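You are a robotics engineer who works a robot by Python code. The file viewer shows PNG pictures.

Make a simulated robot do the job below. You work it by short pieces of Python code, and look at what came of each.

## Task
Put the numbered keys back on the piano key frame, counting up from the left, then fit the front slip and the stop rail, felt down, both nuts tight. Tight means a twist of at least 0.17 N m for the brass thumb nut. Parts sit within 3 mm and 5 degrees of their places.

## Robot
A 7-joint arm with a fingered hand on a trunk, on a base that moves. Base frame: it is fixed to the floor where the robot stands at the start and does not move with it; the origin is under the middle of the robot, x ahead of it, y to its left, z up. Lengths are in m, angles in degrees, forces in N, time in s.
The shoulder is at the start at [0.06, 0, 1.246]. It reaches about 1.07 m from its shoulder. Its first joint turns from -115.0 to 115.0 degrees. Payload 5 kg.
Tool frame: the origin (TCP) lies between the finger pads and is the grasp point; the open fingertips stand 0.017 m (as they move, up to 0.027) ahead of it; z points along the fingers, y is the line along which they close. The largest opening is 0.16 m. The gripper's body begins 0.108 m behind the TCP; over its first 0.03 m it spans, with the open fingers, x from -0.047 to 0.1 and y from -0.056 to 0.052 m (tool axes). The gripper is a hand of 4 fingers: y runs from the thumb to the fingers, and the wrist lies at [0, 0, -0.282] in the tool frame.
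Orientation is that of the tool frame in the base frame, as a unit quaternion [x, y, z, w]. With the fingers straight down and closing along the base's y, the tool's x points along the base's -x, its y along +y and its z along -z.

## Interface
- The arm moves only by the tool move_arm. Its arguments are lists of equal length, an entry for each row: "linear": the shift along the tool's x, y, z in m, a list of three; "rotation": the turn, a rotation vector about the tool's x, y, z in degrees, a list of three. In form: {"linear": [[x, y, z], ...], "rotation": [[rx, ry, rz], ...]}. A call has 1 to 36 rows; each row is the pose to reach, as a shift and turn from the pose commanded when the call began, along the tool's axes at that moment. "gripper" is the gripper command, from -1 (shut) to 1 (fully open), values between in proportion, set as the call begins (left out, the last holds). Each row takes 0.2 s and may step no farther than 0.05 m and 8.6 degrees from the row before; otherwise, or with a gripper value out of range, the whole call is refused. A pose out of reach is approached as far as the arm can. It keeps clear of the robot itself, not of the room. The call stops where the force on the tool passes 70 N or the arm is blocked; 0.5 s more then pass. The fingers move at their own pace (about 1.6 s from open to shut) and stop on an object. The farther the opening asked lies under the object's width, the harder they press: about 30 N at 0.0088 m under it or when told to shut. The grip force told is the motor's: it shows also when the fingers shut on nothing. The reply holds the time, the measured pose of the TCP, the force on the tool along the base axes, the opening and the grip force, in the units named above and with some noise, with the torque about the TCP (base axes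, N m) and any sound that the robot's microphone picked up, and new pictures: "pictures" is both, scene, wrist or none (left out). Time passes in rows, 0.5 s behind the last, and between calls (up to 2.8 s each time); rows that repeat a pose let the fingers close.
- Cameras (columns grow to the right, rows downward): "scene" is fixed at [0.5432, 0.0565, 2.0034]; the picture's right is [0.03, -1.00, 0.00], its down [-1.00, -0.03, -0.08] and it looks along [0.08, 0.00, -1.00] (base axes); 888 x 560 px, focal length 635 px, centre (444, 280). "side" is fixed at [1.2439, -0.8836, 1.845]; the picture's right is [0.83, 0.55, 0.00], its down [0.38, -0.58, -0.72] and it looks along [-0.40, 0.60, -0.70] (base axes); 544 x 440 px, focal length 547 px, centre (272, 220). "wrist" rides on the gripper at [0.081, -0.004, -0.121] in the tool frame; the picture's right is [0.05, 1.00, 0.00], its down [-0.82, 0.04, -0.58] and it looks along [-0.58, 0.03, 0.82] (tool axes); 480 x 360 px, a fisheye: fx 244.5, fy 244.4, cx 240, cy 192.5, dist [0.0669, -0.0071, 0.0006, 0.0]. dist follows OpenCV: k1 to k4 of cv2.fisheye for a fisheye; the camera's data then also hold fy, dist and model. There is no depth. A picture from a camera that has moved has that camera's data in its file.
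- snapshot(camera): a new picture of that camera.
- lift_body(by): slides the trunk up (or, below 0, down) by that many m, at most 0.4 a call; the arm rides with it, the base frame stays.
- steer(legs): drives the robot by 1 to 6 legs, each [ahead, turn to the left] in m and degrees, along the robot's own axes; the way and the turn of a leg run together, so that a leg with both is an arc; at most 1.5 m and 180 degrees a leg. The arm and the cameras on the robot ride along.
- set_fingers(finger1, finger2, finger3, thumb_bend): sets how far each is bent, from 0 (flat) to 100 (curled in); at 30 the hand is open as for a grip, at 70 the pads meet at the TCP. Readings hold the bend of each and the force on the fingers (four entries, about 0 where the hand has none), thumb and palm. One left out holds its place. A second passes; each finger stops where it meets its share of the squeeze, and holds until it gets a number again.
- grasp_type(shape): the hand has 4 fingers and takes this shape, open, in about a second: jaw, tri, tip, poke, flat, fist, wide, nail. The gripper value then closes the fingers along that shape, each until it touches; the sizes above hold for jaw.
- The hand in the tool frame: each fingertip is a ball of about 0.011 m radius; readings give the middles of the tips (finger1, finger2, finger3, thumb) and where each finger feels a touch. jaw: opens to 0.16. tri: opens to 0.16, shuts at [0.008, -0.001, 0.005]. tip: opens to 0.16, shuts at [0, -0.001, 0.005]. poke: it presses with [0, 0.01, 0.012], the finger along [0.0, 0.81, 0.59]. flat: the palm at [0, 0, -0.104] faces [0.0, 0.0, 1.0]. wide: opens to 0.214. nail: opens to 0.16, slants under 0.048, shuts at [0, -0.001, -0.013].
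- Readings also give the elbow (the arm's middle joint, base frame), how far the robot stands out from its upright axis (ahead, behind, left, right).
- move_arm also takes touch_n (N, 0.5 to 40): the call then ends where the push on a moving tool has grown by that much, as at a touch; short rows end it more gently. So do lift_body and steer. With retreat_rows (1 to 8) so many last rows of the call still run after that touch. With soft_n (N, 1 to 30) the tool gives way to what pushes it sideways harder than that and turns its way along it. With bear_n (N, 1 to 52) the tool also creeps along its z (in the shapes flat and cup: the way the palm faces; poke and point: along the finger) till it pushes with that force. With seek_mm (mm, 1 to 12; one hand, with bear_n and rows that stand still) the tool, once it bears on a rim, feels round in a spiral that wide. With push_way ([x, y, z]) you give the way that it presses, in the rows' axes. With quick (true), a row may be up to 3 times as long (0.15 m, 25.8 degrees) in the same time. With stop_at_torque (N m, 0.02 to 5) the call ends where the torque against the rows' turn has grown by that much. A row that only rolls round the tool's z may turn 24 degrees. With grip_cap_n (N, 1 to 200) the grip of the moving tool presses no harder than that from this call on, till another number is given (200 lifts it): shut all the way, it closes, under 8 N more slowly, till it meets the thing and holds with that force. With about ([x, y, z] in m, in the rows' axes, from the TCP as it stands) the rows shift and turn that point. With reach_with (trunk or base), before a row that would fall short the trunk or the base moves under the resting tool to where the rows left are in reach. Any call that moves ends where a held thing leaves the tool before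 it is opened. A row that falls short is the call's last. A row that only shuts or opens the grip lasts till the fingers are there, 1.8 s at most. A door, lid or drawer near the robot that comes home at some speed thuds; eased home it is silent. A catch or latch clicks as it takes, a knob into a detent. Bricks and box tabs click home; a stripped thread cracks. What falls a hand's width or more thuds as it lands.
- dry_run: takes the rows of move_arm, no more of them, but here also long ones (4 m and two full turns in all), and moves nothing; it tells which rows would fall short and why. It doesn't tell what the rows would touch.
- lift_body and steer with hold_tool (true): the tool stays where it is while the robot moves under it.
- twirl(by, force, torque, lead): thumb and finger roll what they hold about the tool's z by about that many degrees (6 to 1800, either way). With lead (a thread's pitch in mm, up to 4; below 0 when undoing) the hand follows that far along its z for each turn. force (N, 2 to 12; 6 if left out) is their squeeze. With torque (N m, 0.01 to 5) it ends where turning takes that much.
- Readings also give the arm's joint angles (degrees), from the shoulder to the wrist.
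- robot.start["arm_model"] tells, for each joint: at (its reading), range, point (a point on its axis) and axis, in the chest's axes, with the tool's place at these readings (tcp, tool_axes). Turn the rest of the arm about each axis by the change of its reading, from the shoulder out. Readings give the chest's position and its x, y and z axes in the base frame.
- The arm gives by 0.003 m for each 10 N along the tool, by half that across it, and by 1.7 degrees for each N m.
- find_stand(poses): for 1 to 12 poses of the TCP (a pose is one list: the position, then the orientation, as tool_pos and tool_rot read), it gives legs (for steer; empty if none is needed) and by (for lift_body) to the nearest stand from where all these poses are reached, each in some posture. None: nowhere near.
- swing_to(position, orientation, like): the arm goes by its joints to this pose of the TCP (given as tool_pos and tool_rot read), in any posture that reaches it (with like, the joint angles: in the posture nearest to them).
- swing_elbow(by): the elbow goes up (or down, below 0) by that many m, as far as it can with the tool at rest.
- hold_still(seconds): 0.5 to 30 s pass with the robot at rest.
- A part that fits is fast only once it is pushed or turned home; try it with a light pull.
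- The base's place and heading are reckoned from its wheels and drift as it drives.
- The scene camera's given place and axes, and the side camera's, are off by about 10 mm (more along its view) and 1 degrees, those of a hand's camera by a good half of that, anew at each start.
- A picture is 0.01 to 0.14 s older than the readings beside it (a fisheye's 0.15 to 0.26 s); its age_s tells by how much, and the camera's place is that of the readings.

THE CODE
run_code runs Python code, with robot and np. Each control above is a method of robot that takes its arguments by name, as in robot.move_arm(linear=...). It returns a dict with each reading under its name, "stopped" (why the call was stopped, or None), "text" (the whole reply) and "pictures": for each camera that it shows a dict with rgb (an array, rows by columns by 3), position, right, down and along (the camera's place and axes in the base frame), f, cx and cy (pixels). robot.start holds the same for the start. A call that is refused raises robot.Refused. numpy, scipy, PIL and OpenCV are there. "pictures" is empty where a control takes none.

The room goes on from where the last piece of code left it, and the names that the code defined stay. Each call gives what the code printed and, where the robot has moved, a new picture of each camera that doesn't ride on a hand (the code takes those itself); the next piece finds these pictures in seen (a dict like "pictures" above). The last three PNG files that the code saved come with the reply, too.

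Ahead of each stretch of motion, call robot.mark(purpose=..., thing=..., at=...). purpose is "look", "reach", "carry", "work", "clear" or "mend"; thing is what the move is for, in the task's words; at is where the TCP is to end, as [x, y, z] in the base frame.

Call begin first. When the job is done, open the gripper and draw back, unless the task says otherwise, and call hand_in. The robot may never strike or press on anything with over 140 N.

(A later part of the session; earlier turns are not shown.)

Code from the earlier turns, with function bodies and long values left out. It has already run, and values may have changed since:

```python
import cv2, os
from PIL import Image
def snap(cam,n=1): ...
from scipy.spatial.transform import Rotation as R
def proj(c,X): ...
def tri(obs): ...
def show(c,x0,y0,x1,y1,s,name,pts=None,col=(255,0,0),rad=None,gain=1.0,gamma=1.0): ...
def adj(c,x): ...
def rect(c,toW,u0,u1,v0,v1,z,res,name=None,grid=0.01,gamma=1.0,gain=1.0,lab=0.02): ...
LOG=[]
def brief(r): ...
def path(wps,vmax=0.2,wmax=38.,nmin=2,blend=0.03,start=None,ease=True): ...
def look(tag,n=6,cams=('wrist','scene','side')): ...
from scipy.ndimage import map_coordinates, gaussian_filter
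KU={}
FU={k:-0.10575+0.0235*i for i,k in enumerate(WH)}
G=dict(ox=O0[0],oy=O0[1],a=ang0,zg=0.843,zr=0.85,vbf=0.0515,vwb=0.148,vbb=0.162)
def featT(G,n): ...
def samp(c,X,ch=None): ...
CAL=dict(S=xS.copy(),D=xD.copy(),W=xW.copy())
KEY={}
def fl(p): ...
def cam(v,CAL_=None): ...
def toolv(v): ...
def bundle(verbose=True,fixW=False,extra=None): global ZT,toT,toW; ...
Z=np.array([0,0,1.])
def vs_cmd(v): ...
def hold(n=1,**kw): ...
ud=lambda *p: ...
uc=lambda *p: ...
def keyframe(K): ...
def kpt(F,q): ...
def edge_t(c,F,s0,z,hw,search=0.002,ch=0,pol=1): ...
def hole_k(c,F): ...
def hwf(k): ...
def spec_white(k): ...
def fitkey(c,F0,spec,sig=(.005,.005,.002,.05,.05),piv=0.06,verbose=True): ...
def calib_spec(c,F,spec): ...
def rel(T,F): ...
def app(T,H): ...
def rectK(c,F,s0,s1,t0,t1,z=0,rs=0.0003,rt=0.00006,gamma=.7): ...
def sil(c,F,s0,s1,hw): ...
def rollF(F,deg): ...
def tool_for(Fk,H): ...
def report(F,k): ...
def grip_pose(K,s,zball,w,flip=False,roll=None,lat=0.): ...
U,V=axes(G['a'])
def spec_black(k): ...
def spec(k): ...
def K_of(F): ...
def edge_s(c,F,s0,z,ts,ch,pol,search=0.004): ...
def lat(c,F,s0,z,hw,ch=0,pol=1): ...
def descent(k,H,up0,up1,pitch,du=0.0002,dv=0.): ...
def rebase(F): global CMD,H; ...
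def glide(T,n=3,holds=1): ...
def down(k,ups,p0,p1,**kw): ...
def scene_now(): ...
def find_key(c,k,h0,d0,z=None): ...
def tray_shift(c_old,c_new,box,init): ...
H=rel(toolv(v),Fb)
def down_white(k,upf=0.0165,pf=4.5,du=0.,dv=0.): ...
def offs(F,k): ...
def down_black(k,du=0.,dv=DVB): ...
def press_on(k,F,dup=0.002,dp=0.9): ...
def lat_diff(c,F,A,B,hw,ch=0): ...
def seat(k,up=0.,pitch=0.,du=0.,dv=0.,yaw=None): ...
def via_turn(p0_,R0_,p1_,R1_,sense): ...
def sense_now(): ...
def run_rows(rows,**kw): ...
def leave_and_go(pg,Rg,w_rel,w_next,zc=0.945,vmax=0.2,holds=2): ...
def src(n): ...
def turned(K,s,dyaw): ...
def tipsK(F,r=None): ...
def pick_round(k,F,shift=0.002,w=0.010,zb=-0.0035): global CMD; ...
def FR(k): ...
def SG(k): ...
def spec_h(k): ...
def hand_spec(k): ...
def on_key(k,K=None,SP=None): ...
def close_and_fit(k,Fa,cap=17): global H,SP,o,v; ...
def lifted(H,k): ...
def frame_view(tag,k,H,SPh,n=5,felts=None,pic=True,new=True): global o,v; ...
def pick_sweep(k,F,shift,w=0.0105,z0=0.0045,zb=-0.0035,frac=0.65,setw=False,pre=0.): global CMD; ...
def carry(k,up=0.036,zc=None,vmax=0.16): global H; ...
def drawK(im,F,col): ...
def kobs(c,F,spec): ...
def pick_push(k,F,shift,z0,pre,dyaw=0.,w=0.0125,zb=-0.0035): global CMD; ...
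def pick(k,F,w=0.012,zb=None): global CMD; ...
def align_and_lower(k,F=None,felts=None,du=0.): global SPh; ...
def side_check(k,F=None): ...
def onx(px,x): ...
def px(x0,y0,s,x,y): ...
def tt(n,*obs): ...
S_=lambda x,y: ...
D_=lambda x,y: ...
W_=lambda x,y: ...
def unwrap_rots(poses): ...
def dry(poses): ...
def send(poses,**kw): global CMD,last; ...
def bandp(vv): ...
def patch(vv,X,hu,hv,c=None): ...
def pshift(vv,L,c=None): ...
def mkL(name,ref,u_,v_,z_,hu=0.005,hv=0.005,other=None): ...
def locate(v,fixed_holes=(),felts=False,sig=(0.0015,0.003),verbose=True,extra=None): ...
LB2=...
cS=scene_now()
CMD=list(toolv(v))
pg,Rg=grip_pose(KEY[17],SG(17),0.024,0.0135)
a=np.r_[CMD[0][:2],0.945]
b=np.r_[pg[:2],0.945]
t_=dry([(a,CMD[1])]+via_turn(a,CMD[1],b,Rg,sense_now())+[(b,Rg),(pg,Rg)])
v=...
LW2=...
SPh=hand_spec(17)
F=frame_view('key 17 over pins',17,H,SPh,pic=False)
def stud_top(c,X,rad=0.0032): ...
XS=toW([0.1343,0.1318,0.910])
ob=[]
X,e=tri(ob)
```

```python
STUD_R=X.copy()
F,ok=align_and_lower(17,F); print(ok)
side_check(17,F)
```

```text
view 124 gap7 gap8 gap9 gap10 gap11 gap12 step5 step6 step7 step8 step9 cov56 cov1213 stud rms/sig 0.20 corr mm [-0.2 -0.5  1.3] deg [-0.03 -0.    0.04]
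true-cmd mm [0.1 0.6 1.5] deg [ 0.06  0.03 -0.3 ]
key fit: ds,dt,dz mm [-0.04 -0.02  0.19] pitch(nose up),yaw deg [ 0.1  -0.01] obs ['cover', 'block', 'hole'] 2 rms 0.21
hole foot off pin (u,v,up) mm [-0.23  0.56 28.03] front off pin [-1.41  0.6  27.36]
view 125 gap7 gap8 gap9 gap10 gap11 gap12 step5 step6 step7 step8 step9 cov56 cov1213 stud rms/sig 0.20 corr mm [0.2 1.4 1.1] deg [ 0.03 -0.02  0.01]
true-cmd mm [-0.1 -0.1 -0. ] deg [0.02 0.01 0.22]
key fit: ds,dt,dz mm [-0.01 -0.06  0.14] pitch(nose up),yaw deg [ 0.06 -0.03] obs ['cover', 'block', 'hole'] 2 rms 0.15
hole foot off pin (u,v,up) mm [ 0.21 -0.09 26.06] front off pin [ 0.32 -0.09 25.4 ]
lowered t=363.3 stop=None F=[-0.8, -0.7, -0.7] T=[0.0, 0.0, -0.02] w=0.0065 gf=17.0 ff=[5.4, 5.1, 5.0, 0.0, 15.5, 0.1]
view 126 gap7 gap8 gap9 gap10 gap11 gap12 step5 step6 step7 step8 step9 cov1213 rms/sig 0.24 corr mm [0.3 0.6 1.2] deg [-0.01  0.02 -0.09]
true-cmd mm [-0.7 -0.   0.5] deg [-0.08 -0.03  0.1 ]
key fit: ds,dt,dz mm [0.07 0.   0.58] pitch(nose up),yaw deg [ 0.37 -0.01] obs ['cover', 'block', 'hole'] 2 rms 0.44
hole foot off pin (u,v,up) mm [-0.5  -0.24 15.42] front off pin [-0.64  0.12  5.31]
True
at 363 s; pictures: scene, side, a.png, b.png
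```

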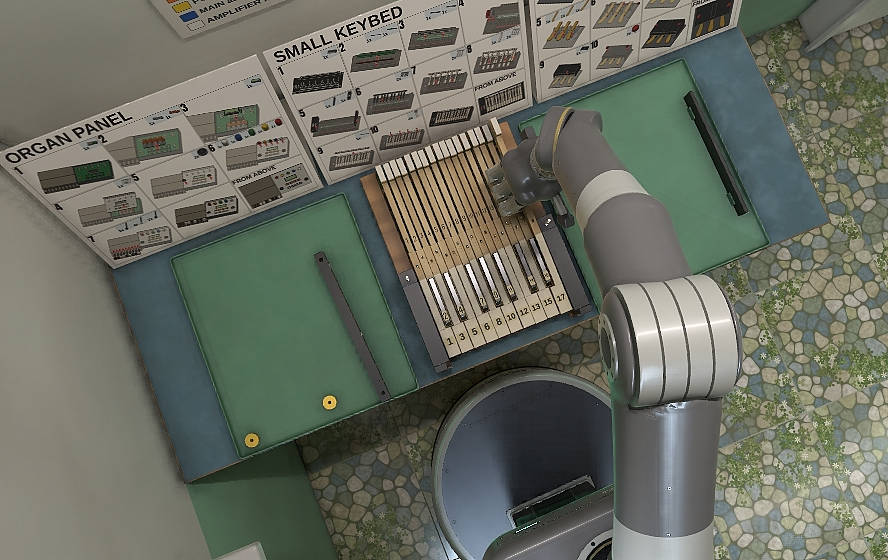

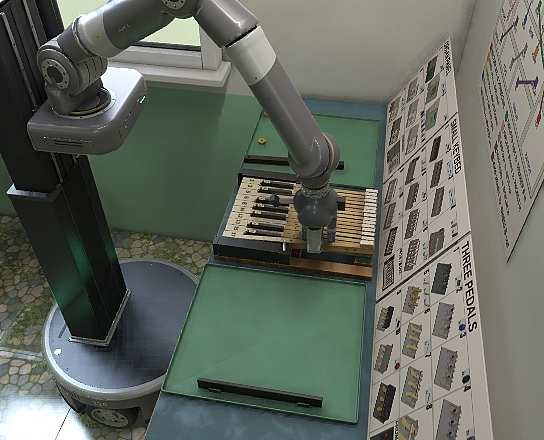

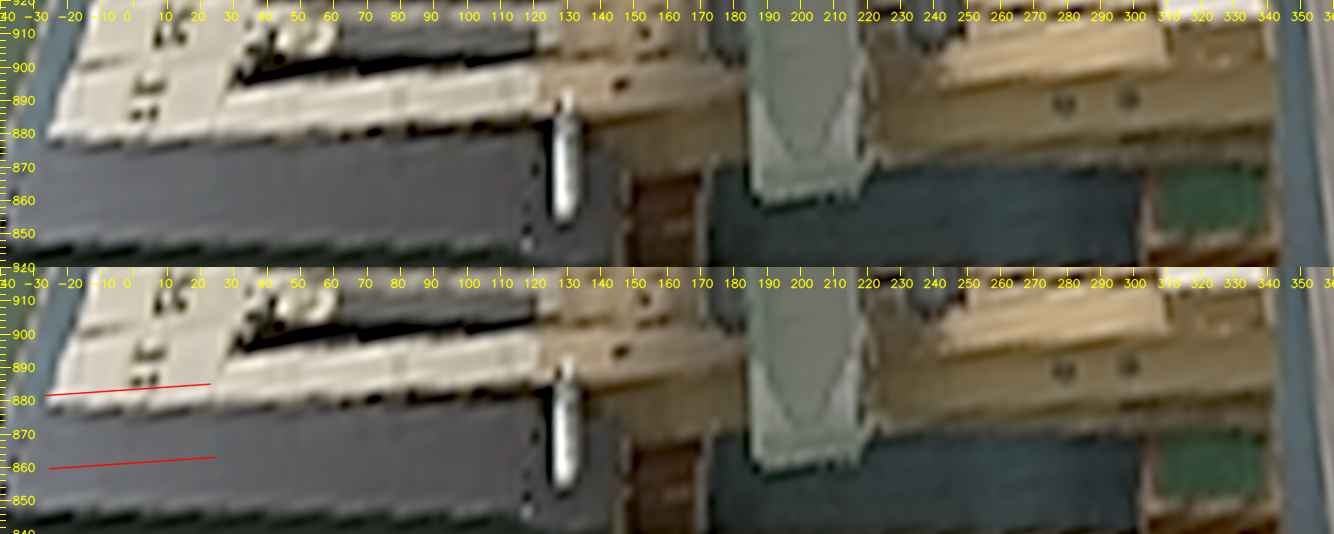

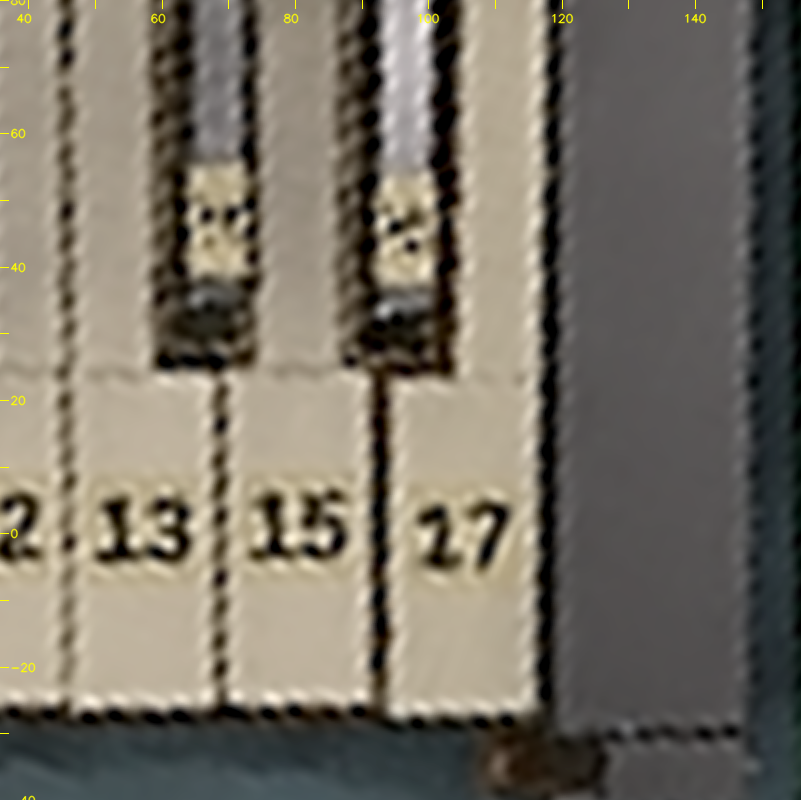

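```python
def sees(vv,pt):
    c=cam(vv); X=toW(pt); d=X-c['position']
    if d@np.array(c['along'])<0.03: return None
    q=proj(c,X)[0]
    return (np.round(q),round(np.linalg.norm(d)*1000)) if 3<q[0]<477 and 3<q[1]<357 else None
for pt in ([-0.124,-0.040,0.881],[0.124,-0.040,0.881]):
    print(pt,[(vv,LOG[vv]['tag'][:14],sees(vv,pt)[0].tolist(),sees(vv,pt)[1]) for vv in range(len(LOG)) if 'wrist' in LOG[vv] and sees(vv,pt) and sees(vv,pt)[1]<330])
# poster
P0=toW([-0.215,0.361,0.829]); up_=(toW([-0.215,0.512,1.081])-P0); Lp=np.linalg.norm(up_); up_/=Lp
def poster(c,res=0.0004):
    A,B=np.meshgrid(np.arange(0,0.43,res),np.arange(Lp,0,-res)); p=proj(c,P0+A.reshape(-1,1)*U+B.reshape(-1,1)*up_).astype(np.float32)
    return cv2.remap(c['rgb'],p[:,0].reshape(A.shape),p[:,1].reshape(A.shape),cv2.INTER_CUBIC)
cS=adj(snap('scene',8),CAL['S']); cD=adj(snap('side',8),CAL['D'])
Image.fromarray(poster(cS)).save('a.png'); Image.fromarray(poster(cD)).save('b.png')
```

```text
[-0.124, -0.04, 0.881] [(1, 'over frame', [383.0, 20.0], 242), (58, 'key 7 over pin', [377.0, 14.0], 199), (59, 'key 7 over pin', [385.0, 11.0], 191), (60, 'key 7 down', [391.0, 12.0], 188), (61, 'key 7 lifted', [388.0, 11.0], 191), (62, 'key 7 over pin', [386.0, 12.0], 192), (63, 'key 7 over pin', [385.0, 15.0], 193), (64, 'key 7 down', [407.0, 17.0], 177), (87, 'key 11 over pi', [433.0, 33.0], 231), (88, 'key 11 over pi', [442.0, 33.0], 226), (89, 'key 11 down', [462.0, 40.0], 213), (106, 'key 14 over pi', [459.0, 43.0], 264), (107, 'key 14 over pi', [471.0, 45.0], 259)]
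[0.124, -0.04, 0.881] [(0, 'after drive', [264.0, 30.0], 303), (1, 'over frame', [83.0, 8.0], 247), (58, 'key 7 over pin', [8.0, 17.0], 214)]
at 363 s; pictures: a.png, b.png
```

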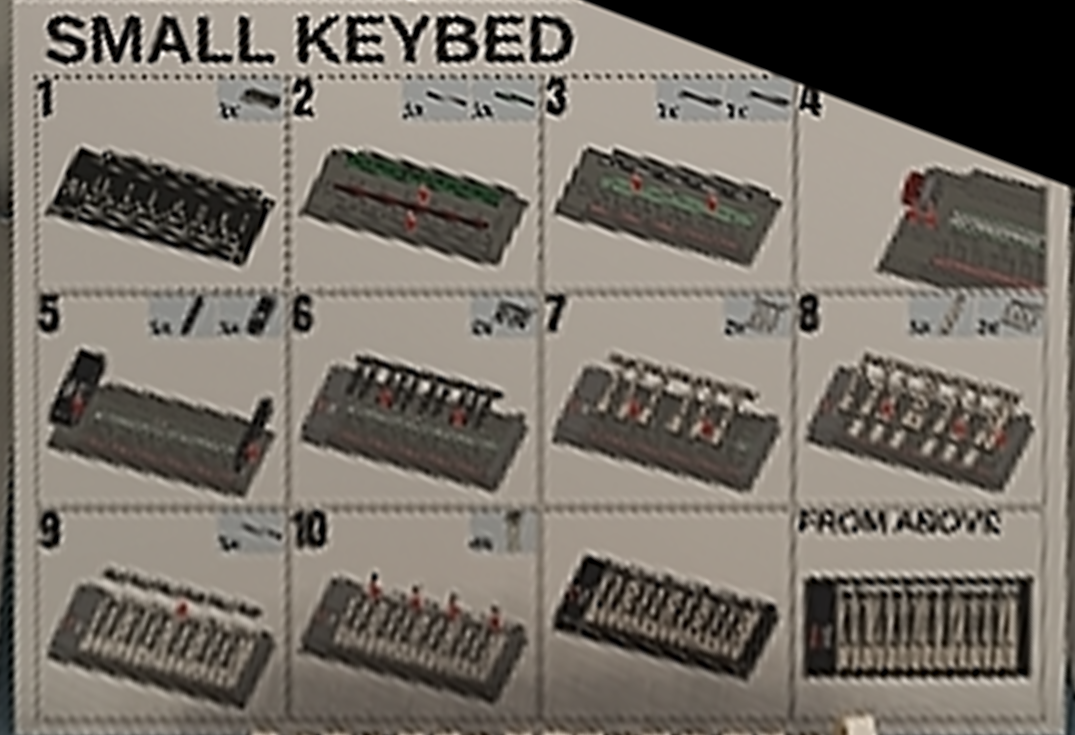

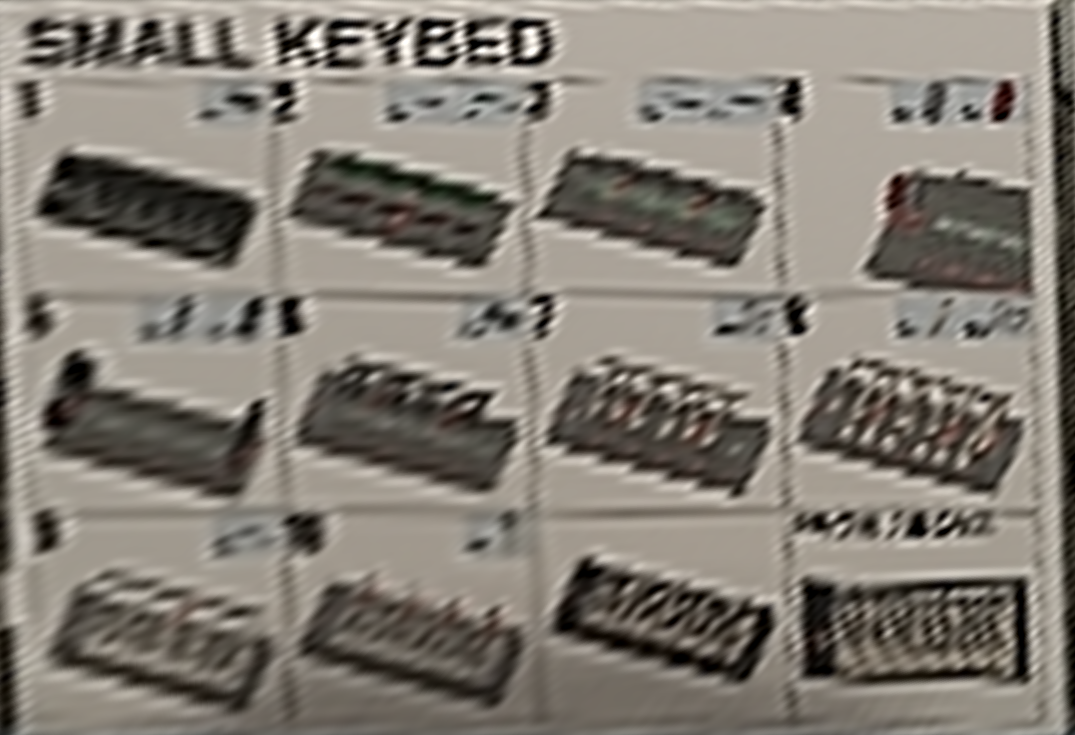

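```python
ims=[rect(cam(vv),toW,-0.155,-0.085,-0.055,-0.01,0.8815,0.00015,None,gamma=.5) for vv in(1,61,64,89)]
ims+=[rect(c_,toW,-0.155,-0.085,-0.055,-0.01,0.8815,0.00015,None,gamma=.5) for c_ in(cS,cD)]
Image.fromarray(np.vstack([np.hstack(ims[:2]),np.hstack(ims[2:4]),np.hstack(ims[4:])])).save('a.png')
ims=[rect(cam(vv),toW,0.085,0.155,-0.055,-0.01,0.8815,0.00015,None,gamma=.5) for vv in(0,1,58,88)]
ims+=[rect(c_,toW,0.085,0.155,-0.055,-0.01,0.8815,0.00015,None,gamma=.5) for c_ in(cS,cD)]
Image.fromarray(np.vstack([np.hstack(ims[:2]),np.hstack(ims[2:4]),np.hstack(ims[4:])])).save('b.png')
for vv in(0,1,61,64,89,58,88): print(vv,np.round(toT(cam(vv)['position'])*1000))
print(np.round(toT(cS['position'])*1000),np.round(toT(cD['position'])*1000))
show(cD,200,160,300,280,8,'c.png',gamma=.5)
```

```text
0 [ 153.  -27. 1182.]
1 [  -5.   -7. 1089.]
61 [ -11.  -12. 1033.]
64 [ -11.  -15. 1015.]
89 [  41.  -13. 1013.]
58 [ -12.  -13. 1043.]
88 [  41.  -10. 1033.]
[-119.  -11. 2005.] [1020.  271. 1841.]
at 363 s; pictures: a.png, b.png, c.png
```

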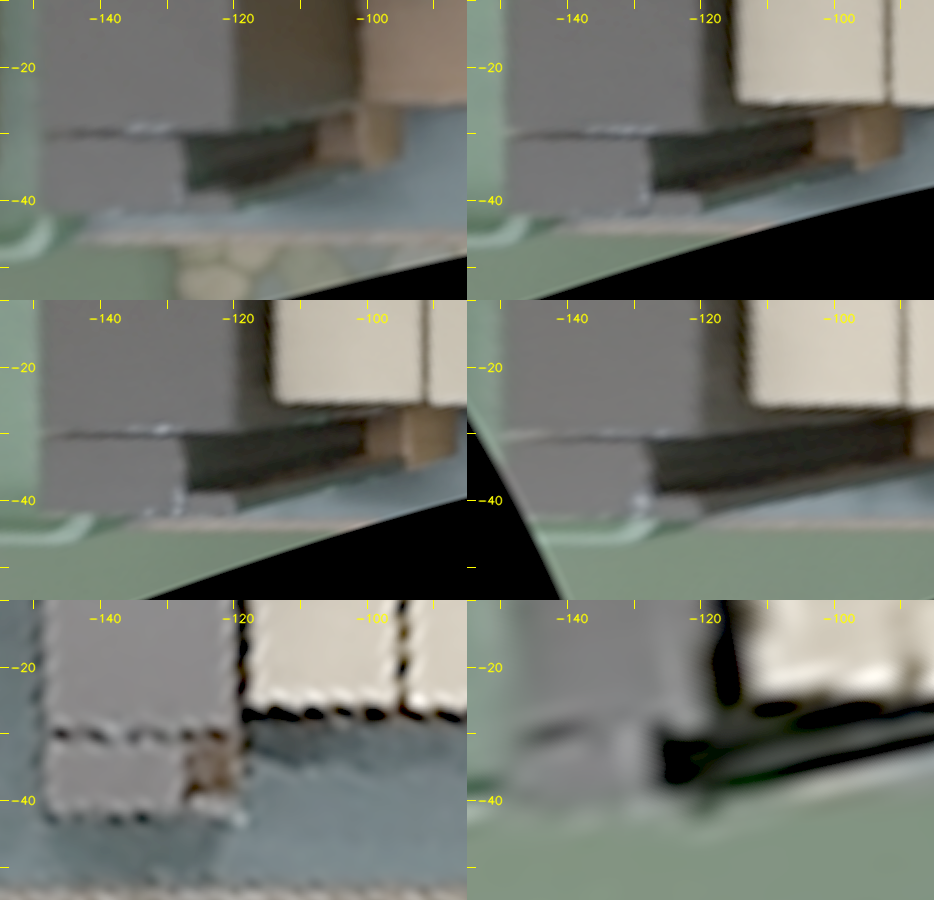

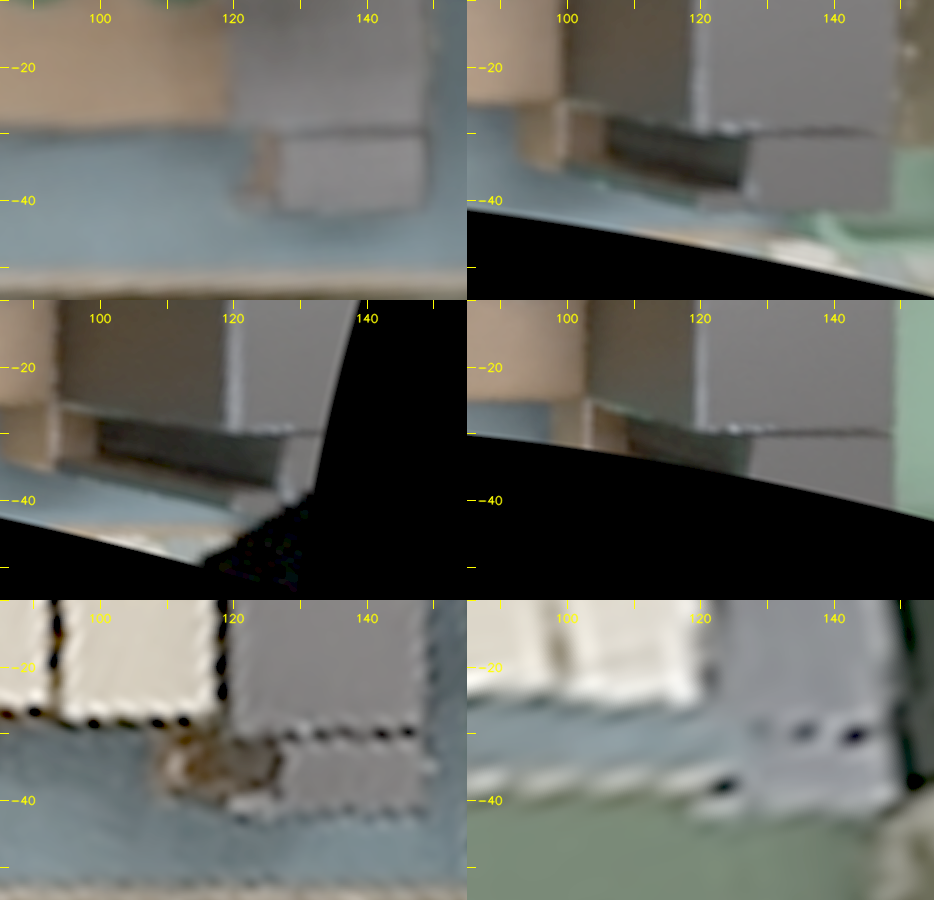

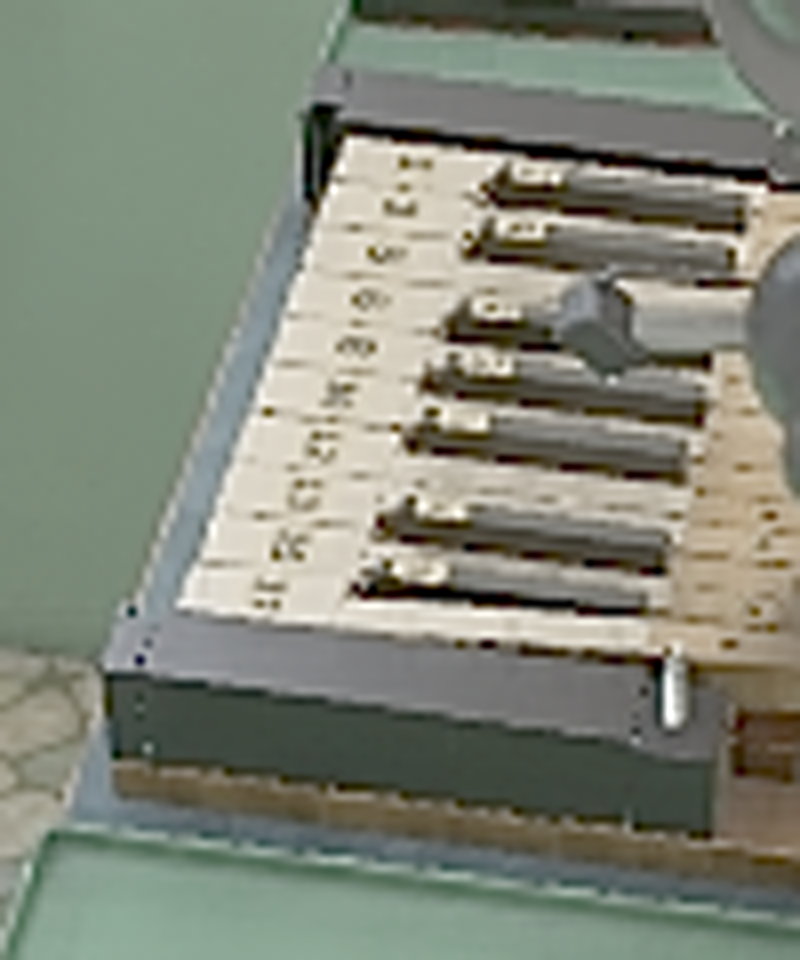

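```python
SL=dict(h=np.array([0.4917,0.0170,0.8545]),d=np.array([-0.0036,1.0])); SL['d']/=np.linalg.norm(SL['d'])
rect(cS,toW,0.46,0.53,0.0,0.15,0.8386,0.0002,'b.png',gamma=.7)
CMD=list(toolv(v)); THING,NEXT='key 17','front slip'
pg,Rg=grip_pose(SL,0.081,0.018,0.0095,lat=0.0005)
a=np.r_[CMD[0][:2],0.945]; b=np.r_[pg[:2],0.945]
t_=dry([(a,CMD[1]),(b,Rg),(pg,Rg)]); print(t_)
if t_.startswith('every row'):
    r=leave_and_go(pg,Rg,0.0125,0.0093)
    o=look('over slip',n=6); v=len(LOG)-1
    show(cam(v),120,0,360,360,3,'a.png',gamma=.6)
```

```text
every row is in reach
fingertips at the last pose, as now bent (base frame): [[0.839, -0.465, 0.871], [0.867, -0.453, 0.871], [0.894, -0.441, 0.871], [0.878, -0.48, 0.87]]
released t=364.7 stop=None F=[-0.1, 0.0, 0.0] T=[0.02, -0.01, 0.02] w=0.0122 gf=0.0 ff=[0.1, 0.0, 0.1, 0.1, 0.2, 0.0]
arrived 17 t=368.2 stop=None F=[-0.4, 0.1, 0.3] T=[0.01, 0.0, 0.02] w=0.0092 gf=0.0 ff=[0.0, 0.1, 0.1, 0.0, 0.0, 0.1] [45.4, 67.6, -8.2, 58.9, -5.7, 68.3, -163.4]
at 368 s; pictures: scene, side, b.png, a.png
```

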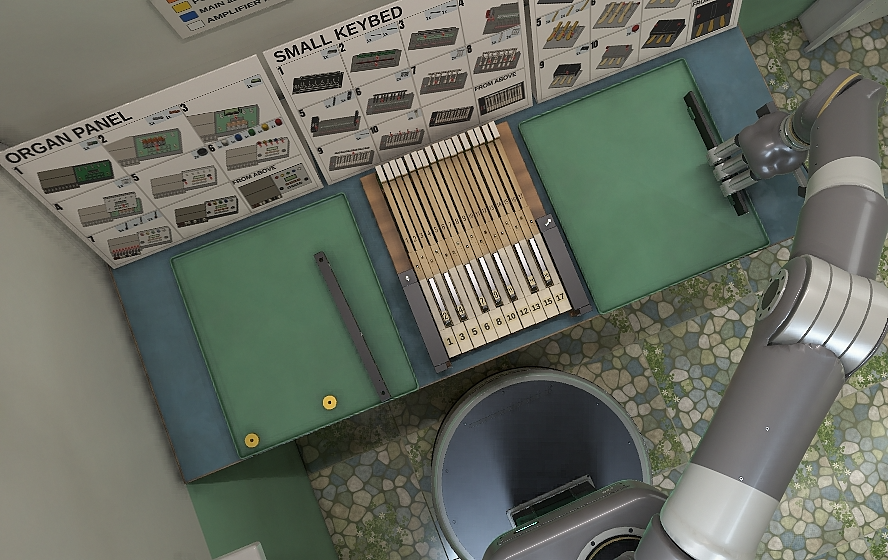

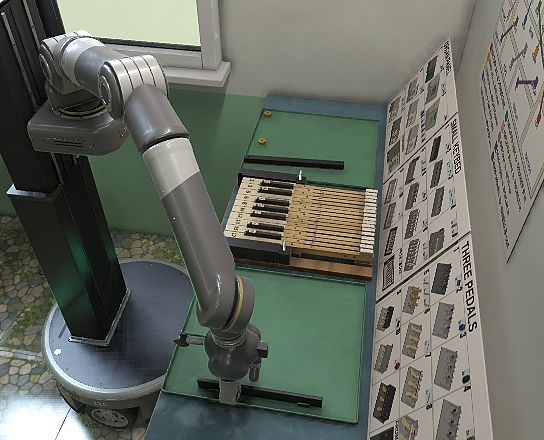

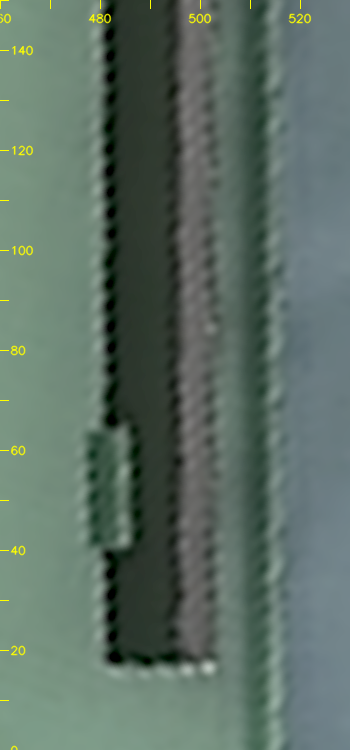

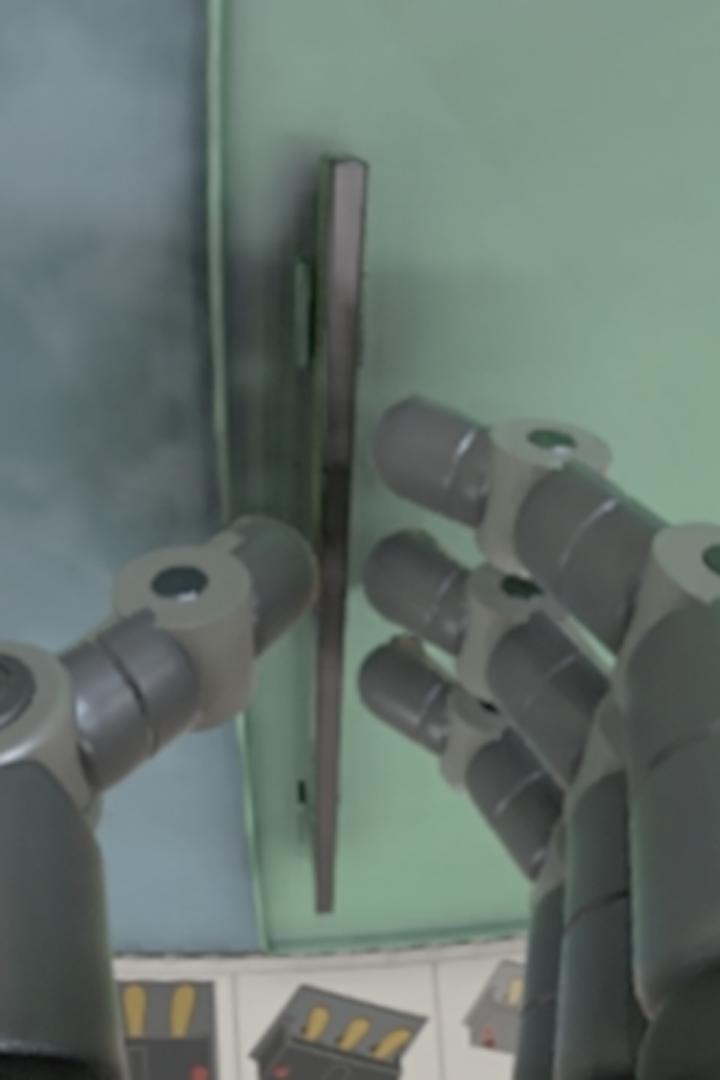

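```python
Fs=keyframe(SL)
def prof(c,F,s0,z,ts,n=9,ds=0.004):
    Q=np.array([[s_,t_,z] for s_ in s0+np.linspace(-ds,ds,n) for t_ in ts]); vv,ok=samp(c,kpt(F,Q)); return vv.reshape(n,-1,3).mean(0)
def sub_edge(x,y,pol,lo,hi,win=0.0015,sm=3):
    g=pol*np.gradient(gaussian_filter(y,sm,mode='nearest')); gg=np.where((x>lo)&(x<hi),g,-1e9); i=gg.argmax()
    w=np.clip(g-0.5*g[i],0,None)*(np.abs(x-x[i])<win); return (w*x).sum()/max(w.sum(),1e-9),g[i]*10
ts=np.arange(-0.012,0.012,0.0001); c=cam(v)
print('camera in slip frame',np.round((c['position']-Fs[0])@Fs[1]*1000,1))
for s0 in (0.006,0.014,0.056,0.075,0.13,0.16,0.19,0.235,0.245):
    P_=prof(c,Fs,s0,0,ts); L_=np.log(P_[:,1]+5); Rr=np.log(P_[:,0]+5)
    print('%.0f'%(s0*1000),'left',np.round(np.array(sub_edge(ts,L_,1,0.001,0.007))*[1000,1],2),'right top',np.round(np.array(sub_edge(ts,Rr,1,-0.0055,-0.001))*[1000,1],2),'right foot',np.round(np.array(sub_edge(ts,L_,-1,-0.009,-0.003))*[1000,1],2))
for s0,pol in((0,-1),(0.2515,1)):
    ss=s0+np.arange(-0.012,0.012,0.0001); vv,_=samp(c,kpt(Fs,np.array([[s_,t_,0] for t_ in(-.0015,0,.0015) for s_ in ss]))); y=np.log(vv[:,1].reshape(3,-1).mean(0)+5)
    print('end',np.round(np.array(sub_edge(ss,y,pol,s0-0.008,s0+0.008,0.003))*[1000,1],2))
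Image.fromarray(rectK(c,Fs,-0.01,0.265,-0.03,0.014,0,0.0003,0.00007,gamma=.6)).save('a.png'); print(tipsK(Fs))
```

```text
camera in slip frame [ -9.  -12.3 146.1]
6 left [4.27 0.45] right top [-2.09  0.64] right foot [-8.82  0.16]
14 left [4.28 0.45] right top [-2.23  0.42] right foot [-8.86  0.16]
56 left [4.14 0.56] right top [-4.92  0.19] right foot [-2.41  0.14]
75 left [3.87 0.78] right top [-1.02  0.18] right foot [-2.62  0.43]
130 left [4.29 0.44] right top [-0.87  0.14] right foot [-2.75  0.29]
160 left [4.46 0.36] right top [-1.1   0.12] right foot [-3.16  0.15]
190 left [4.65 0.33] right top [-0.97  0.12] right foot [-8.39  0.11]
235 left [4.57 0.4 ] right top [-5.81  0.01] right foot [-2.36  0.23]
245 left [4.59 0.36] right top [-5.77  0.01] right foot [-2.3   0.21]
end [-2.36  0.34]
end [252.19   0.15]
[[49.5, 14.5, 17.7], [80.0, 14.7, 17.4], [109.6, 14.7, 17.4], [80.1, -17.1, 16.1]]
at 368 s; pictures: a.png
```

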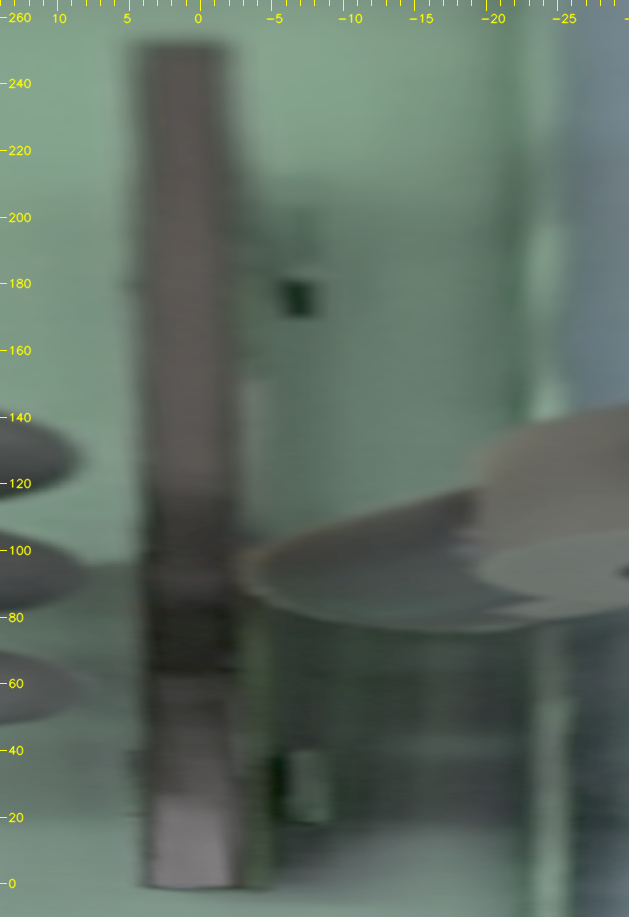

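```python
Fs=(kpt(Fs,[-0.0013,0.00095,0.0005]),Fs[1]@R.from_rotvec([0,0,0.0007]).as_matrix()); Ks=K_of(Fs)
CMD=list(toolv(v)); pg,Rg=grip_pose(Ks,0.081,-0.0035,0.0093,lat=0.0004)
robot.mark(purpose='reach',thing='front slip',at=fl(pg))
r=send(path([(pg+Z*0.014,Rg),(pg,Rg)],vmax=0.03,wmax=20,blend=0.003)+[(pg,Rg)],touch_n=4); print('down',brief(r),r.get('touch'))
if not r['stopped'] and max(r['finger forces'])<2:
    r=hold(2,gripper=-1,grip_cap_n=17); print('closed',brief(r),r.get('touch'))
o=look('closed on slip',n=6); v=len(LOG)-1; c=cam(v)
print('camera in slip frame',np.round((c['position']-Fs[0])@Fs[1]*1000,1)); print(tipsK(Fs))
Image.fromarray(rectK(c,Fs,-0.01,0.265,-0.03,0.014,0,0.0003,0.00007,gamma=.6)).save('b.png'); show(c,160,0,320,330,3,'a.png',gamma=.6)
for s0 in (0.006,0.014,0.022,0.16,0.19,0.235,0.245):
    P_=prof(c,Fs,s0,0,ts); L_=np.log(P_[:,1]+5); Rr=np.log(P_[:,0]+5)
    print('%.0f'%(s0*1000),'left',np.round(np.array(sub_edge(ts,L_,1,0.001,0.007))*[1000,1],2),'right top',np.round(np.array(sub_edge(ts,Rr,1,-0.0055,-0.001))*[1000,1],2),'right',np.round(np.array(sub_edge(ts,L_,-1,-0.005,-0.001))*[1000,1],2))
for s0,pol in((0,-1),(0.2515,1)):
    ss=s0+np.arange(-0.012,0.012,0.0001); vv,_=samp(c,kpt(Fs,np.array([[s_,t_,0] for t_ in(-.0015,0,.0015) for s_ in ss]))); y=np.log(vv[:,1].reshape(3,-1).mean(0)+5)
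    print('end',np.round(np.array(sub_edge(ss,y,pol,s0-0.008,s0+0.008,0.003))*[1000,1],2))
```

```text
down t=369.8 stop=None F=[0.5, 0.2, -0.6] T=[-0.02, -0.04, 0.0] w=0.0092 gf=0.0 ff=[0.0, 0.0, 0.0, 0.1, 0.2, 0.0] None
closed t=371.0 stop=None F=[0.4, -0.8, -0.7] T=[0.0, -0.01, -0.02] w=0.0042 gf=17.2 ff=[5.1, 5.0, 4.9, 0.0, 15.9, 0.0] [[0.0305, 0.003, 0.004], [-0.0009, 0.0023, 0.0038], [-0.0299, 0.004, 0.0038], [0.0, -0.0038, 0.0061]]
camera in slip frame [ -6.8 -11.1 123.2]
[[52.8, 11.9, -5.6], [81.5, 12.3, -5.9], [112.1, 12.7, -5.8], [81.9, -14.1, -6.2]]
6 left [4.53 0.41] right top [-1.67  0.53] right [-3.4   0.04]
14 left [4.48 0.43] right top [-1.93  0.47] right [-3.86  0.01]
22 left [4.38 0.34] right top [-2.79  0.55] right [ 0.   -0.07]
160 left [4.18 0.39] right top [-0.87  0.17] right [-2.65  0.23]
190 left [4.25 0.33] right top [-1.24  0.13] right [-2.81  0.05]
235 left [4.36 0.37] right top [-0.12  0.  ] right [-2.63  0.31]
245 left [4.22 0.35] right top [-5.23  0.02] right [-2.04  0.34]
end [-0.76  0.34]
end [251.06   0.1 ]
at 371 s; pictures: scene, side, b.png, a.png
```

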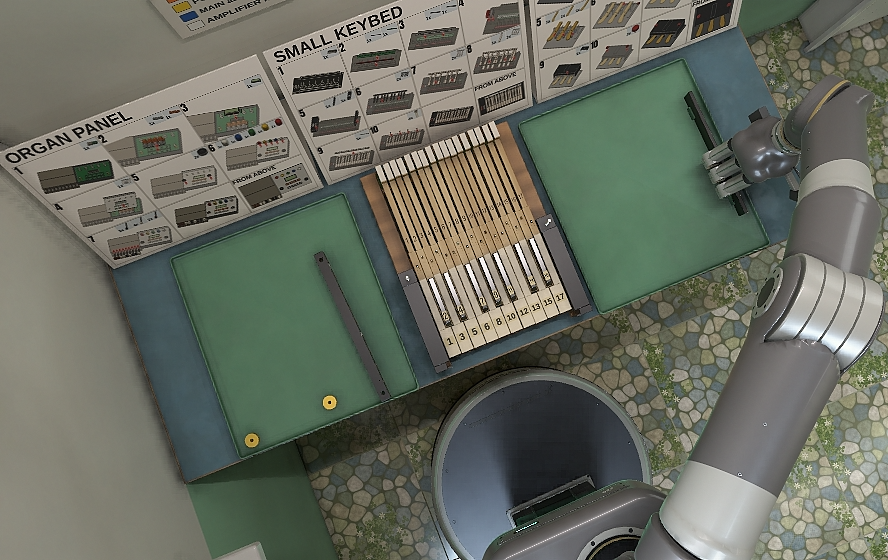

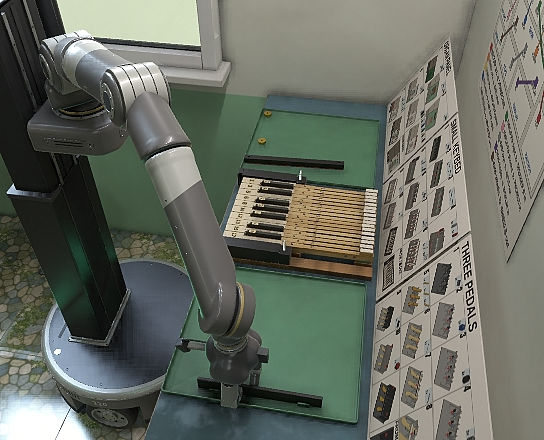

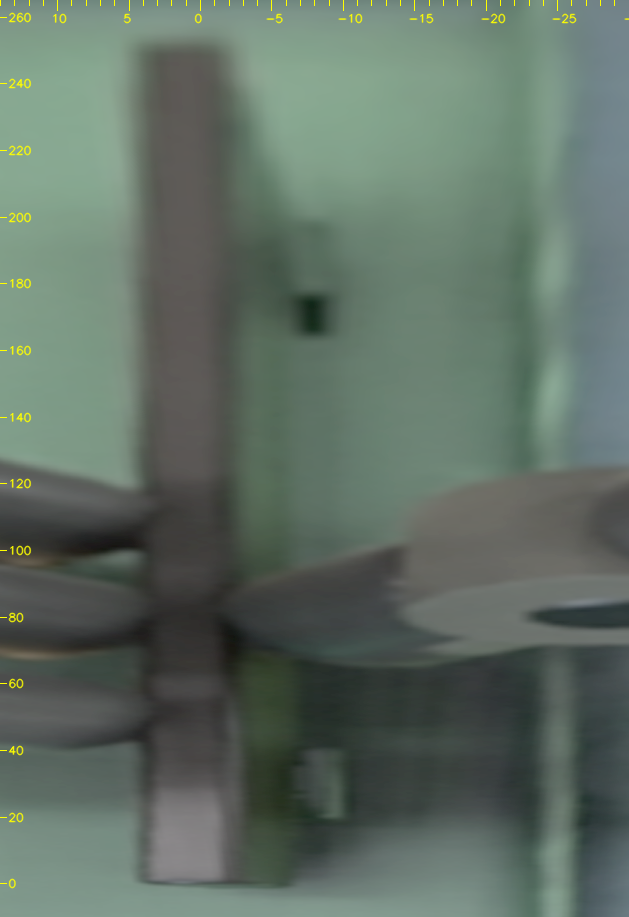

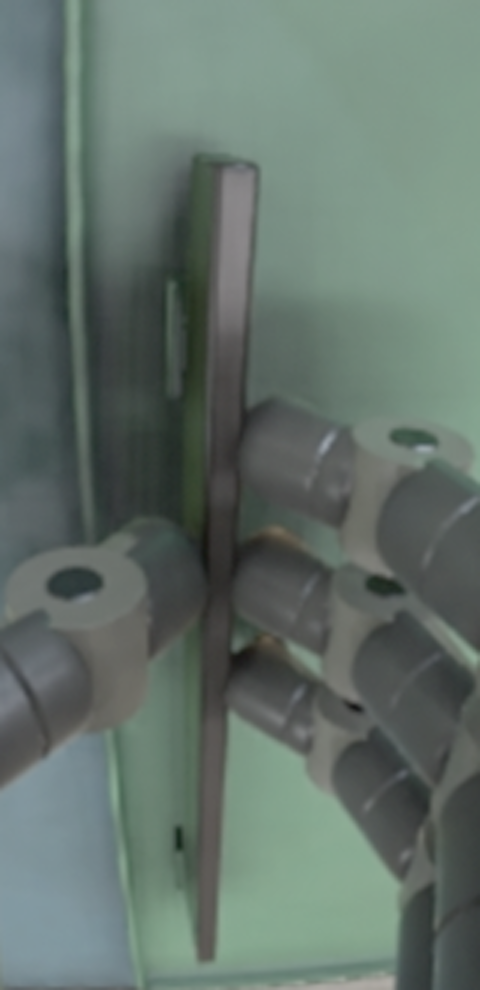

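```python
LS=0.2515; HS=0.0295
Fg=(kpt(Fs,[0.0002,0.0009,0]),Fs[1]@R.from_rotvec([-4.9,0,-0.05],degrees=True).as_matrix()); H=rel(toolv(v),Fg); H_S0=H
def slot(up,du=0.,dv=0.,pitch=0.,yaw=0.,roll=0.):
    """slip frame with the middle of its lower edge 'up' over the cheeks' tops; pitch>0 = right end higher"""
    Rk=R.from_rotvec(Z*yaw,degrees=True).as_matrix()@np.array([U,V,Z]).T@R.from_rotvec([roll,-pitch,0],degrees=True).as_matrix()
    return toW([du,-0.03425+dv,0.8815+up])-Rk@np.array([LS/2,0,-HS]),Rk
CMD=list(toolv(v)); ph,Rh=tool_for(slot(0.008),H)
a=np.r_[CMD[0][:2],0.935]; b=np.r_[ph[:2],0.94]
rows=path([(CMD[0]+Z*0.014,CMD[1])],vmax=0.03,nmin=3)[:-1]
rows+=path([(a,CMD[1]),(b,Rh),(ph,Rh)],vmax=0.17,wmax=42,blend=0.022,start=rows[-1])+[(ph,Rh)]*2
t_=dry(rows); print(len(rows),t_)
if t_.startswith('every row'):
    robot.mark(purpose='carry',thing='front slip',at=fl(tool_for(slot(-0.014),H)[0]))
    r=run_rows(rows); print(brief(r),r['touch'],r['joint angles'])
    o=look('slip over slots',n=6); v=len(LOG)-1
    show(cam(v),60,0,420,360,3,'a.png',gamma=.7)
```

```text
27 every row is in reach
fingertips at the last pose, as now bent (base frame): [[0.536, 0.005, 0.915], [0.549, -0.022, 0.915], [0.561, -0.049, 0.915], [0.525, -0.032, 0.913]]
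t=376.6 stop=None F=[0.0, 0.3, -0.2] T=[0.02, -0.03, 0.01] w=0.0041 gf=17.4 ff=[5.0, 4.9, 4.9, 0.0, 14.8, 0.0] [[0.0302, 0.003, 0.005], [0.0004, 0.0043, 0.0046], [-0.0304, 0.0033, 0.0051], [0.0006, -0.0036, 0.005]] [0.7, 25.0, 5.2, 146.5, 64.7, -3.9, -57.5]
at 377 s; pictures: scene, side, a.png
```

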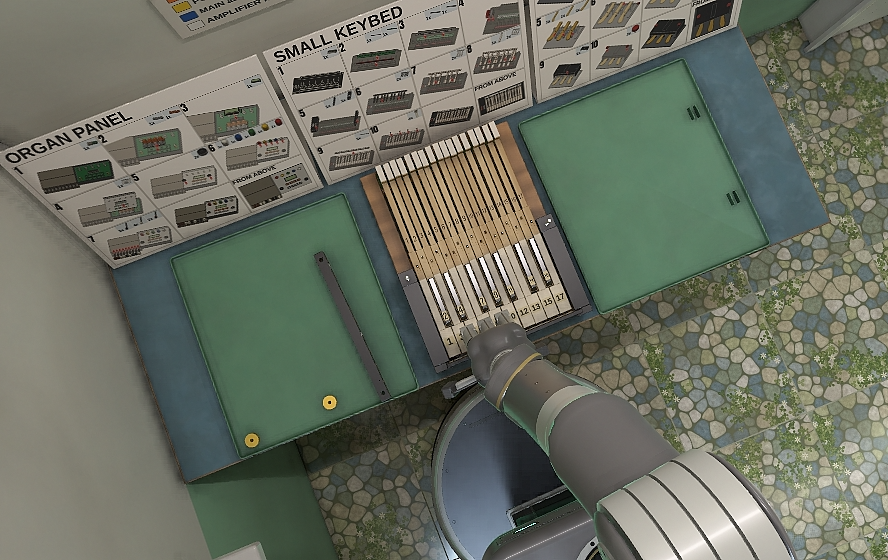

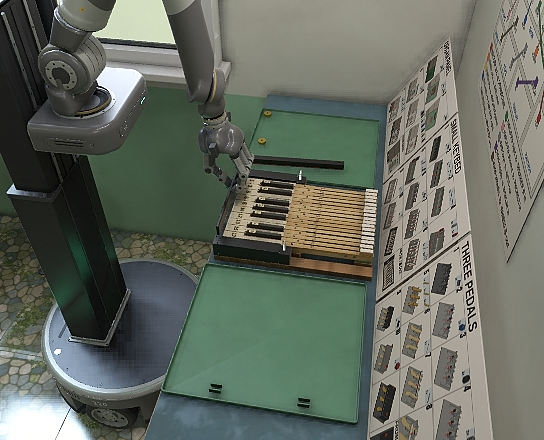

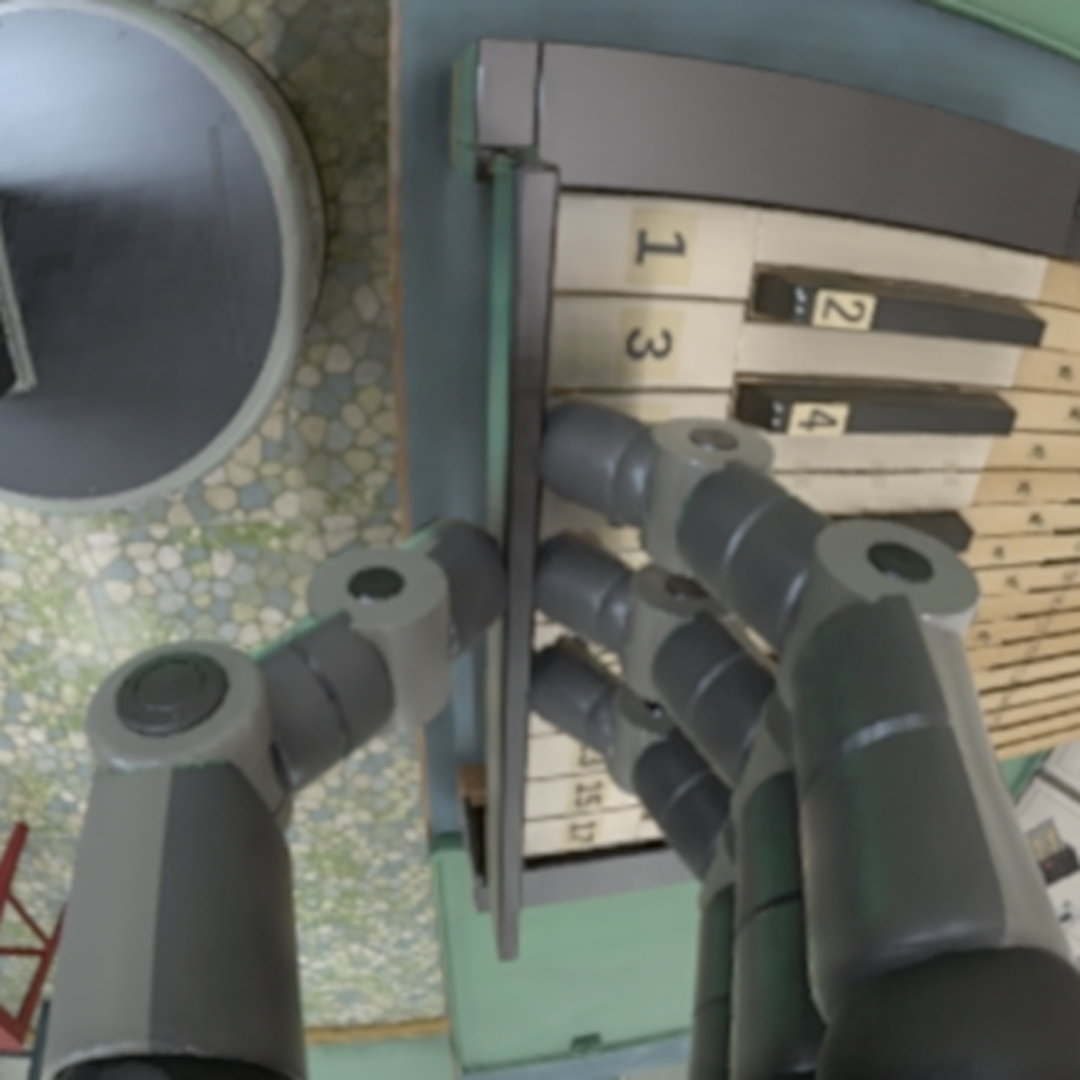

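```python
LSL=[mkL('lab1',63,FU[1]-0.0005,0.001,0.8772,0.007,0.007),mkL('lab3',63,FU[3]-0.0005,0.001,0.8772,0.007,0.007),mkL('lab15',118,FU[15],0.001,0.8772,0.007,0.007),
     mkL('lab2',63,KU[2],0.047,0.8887,0.004,0.007),mkL('lab4',63,KU[4],0.047,0.8887,0.004,0.007),mkL('chJ',63,-0.140,-0.030,0.8815,0.004,0.003),mkL('chO',63,-0.1485,0.0,0.8815,0.003,0.01),
     mkL('head13',63,-0.094,0.012,0.8772,0.004,0.006),mkL('head35',63,-0.0705,0.012,0.8772,0.004,0.006)]
EXTRA=LSL; locate(v); print(vs_cmd(v)); c=cam(v)
for L in LSL:
    s_=pshift(v,L); print(L['n'],None if s_ is None else (np.round((s_[0]-L['X'])@np.array([U,V]).T*1000,2),round(s_[2],2)))
Fx=app(toolv(v),H); print('camera',np.round(toT(c['position'])*1000,1),'in slip frame',np.round((c['position']-Fx[0])@Fx[1]*1000,1))
print('lower corners',np.round(toT(kpt(Fx,[[0,0,-HS],[LS,0,-HS]]))*1000,1))
Image.fromarray(np.vstack([rect(c,toW,-0.155,-0.075,-0.055,-0.015,0.8815,0.00008,None,gamma=.6,lab=0.01),rect(c,toW,0.075,0.155,-0.055,-0.015,0.8815,0.00008,None,gamma=.6,lab=0.01)])).save('a.png')
Image.fromarray(np.hstack([rectK(c,Fx,-0.01,0.265,-0.014,0.014,0,0.0003,0.00007,gamma=.6),rectK(c,Fx,-0.01,0.265,-0.014,0.014,-HS,0.0003,0.00007,gamma=.6)])).save('b.png')
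```

```text
view 129 lab1 lab3 chJ head13 head35 rms/sig 0.67 corr mm [-0.1 -0.7  1.7] deg [ 0.01 -0.02  0.07]
true-cmd mm [-0.5 -2.2  1.3] deg [0.12 0.09 0.02]
lab1 (array([ 0.06, -0.09]), 0.99)
lab3 (array([ 0.21, -0.14]), 0.97)
lab15 (array([ 2.62, -0.25]), 0.66)
lab2 (array([-0.09,  0.34]), 0.52)
lab4 (array([ 0.68, -0.01]), 0.64)
chJ (array([-2.96,  0.48]), 0.96)
chO (array([-2.93,  0.51]), 0.56)
head13 (array([-0.22,  0.33]), 0.99)
head35 (array([-0.01, -0.56]), 0.98)
camera [-133.1  -59.3 1042. ] in slip frame [ -7.  -22.5 121.7]
lower corners [[-126.3  -36.4  890.9]
 [ 125.2  -36.3  890.5]]
at 377 s; pictures: a.png, b.png
```

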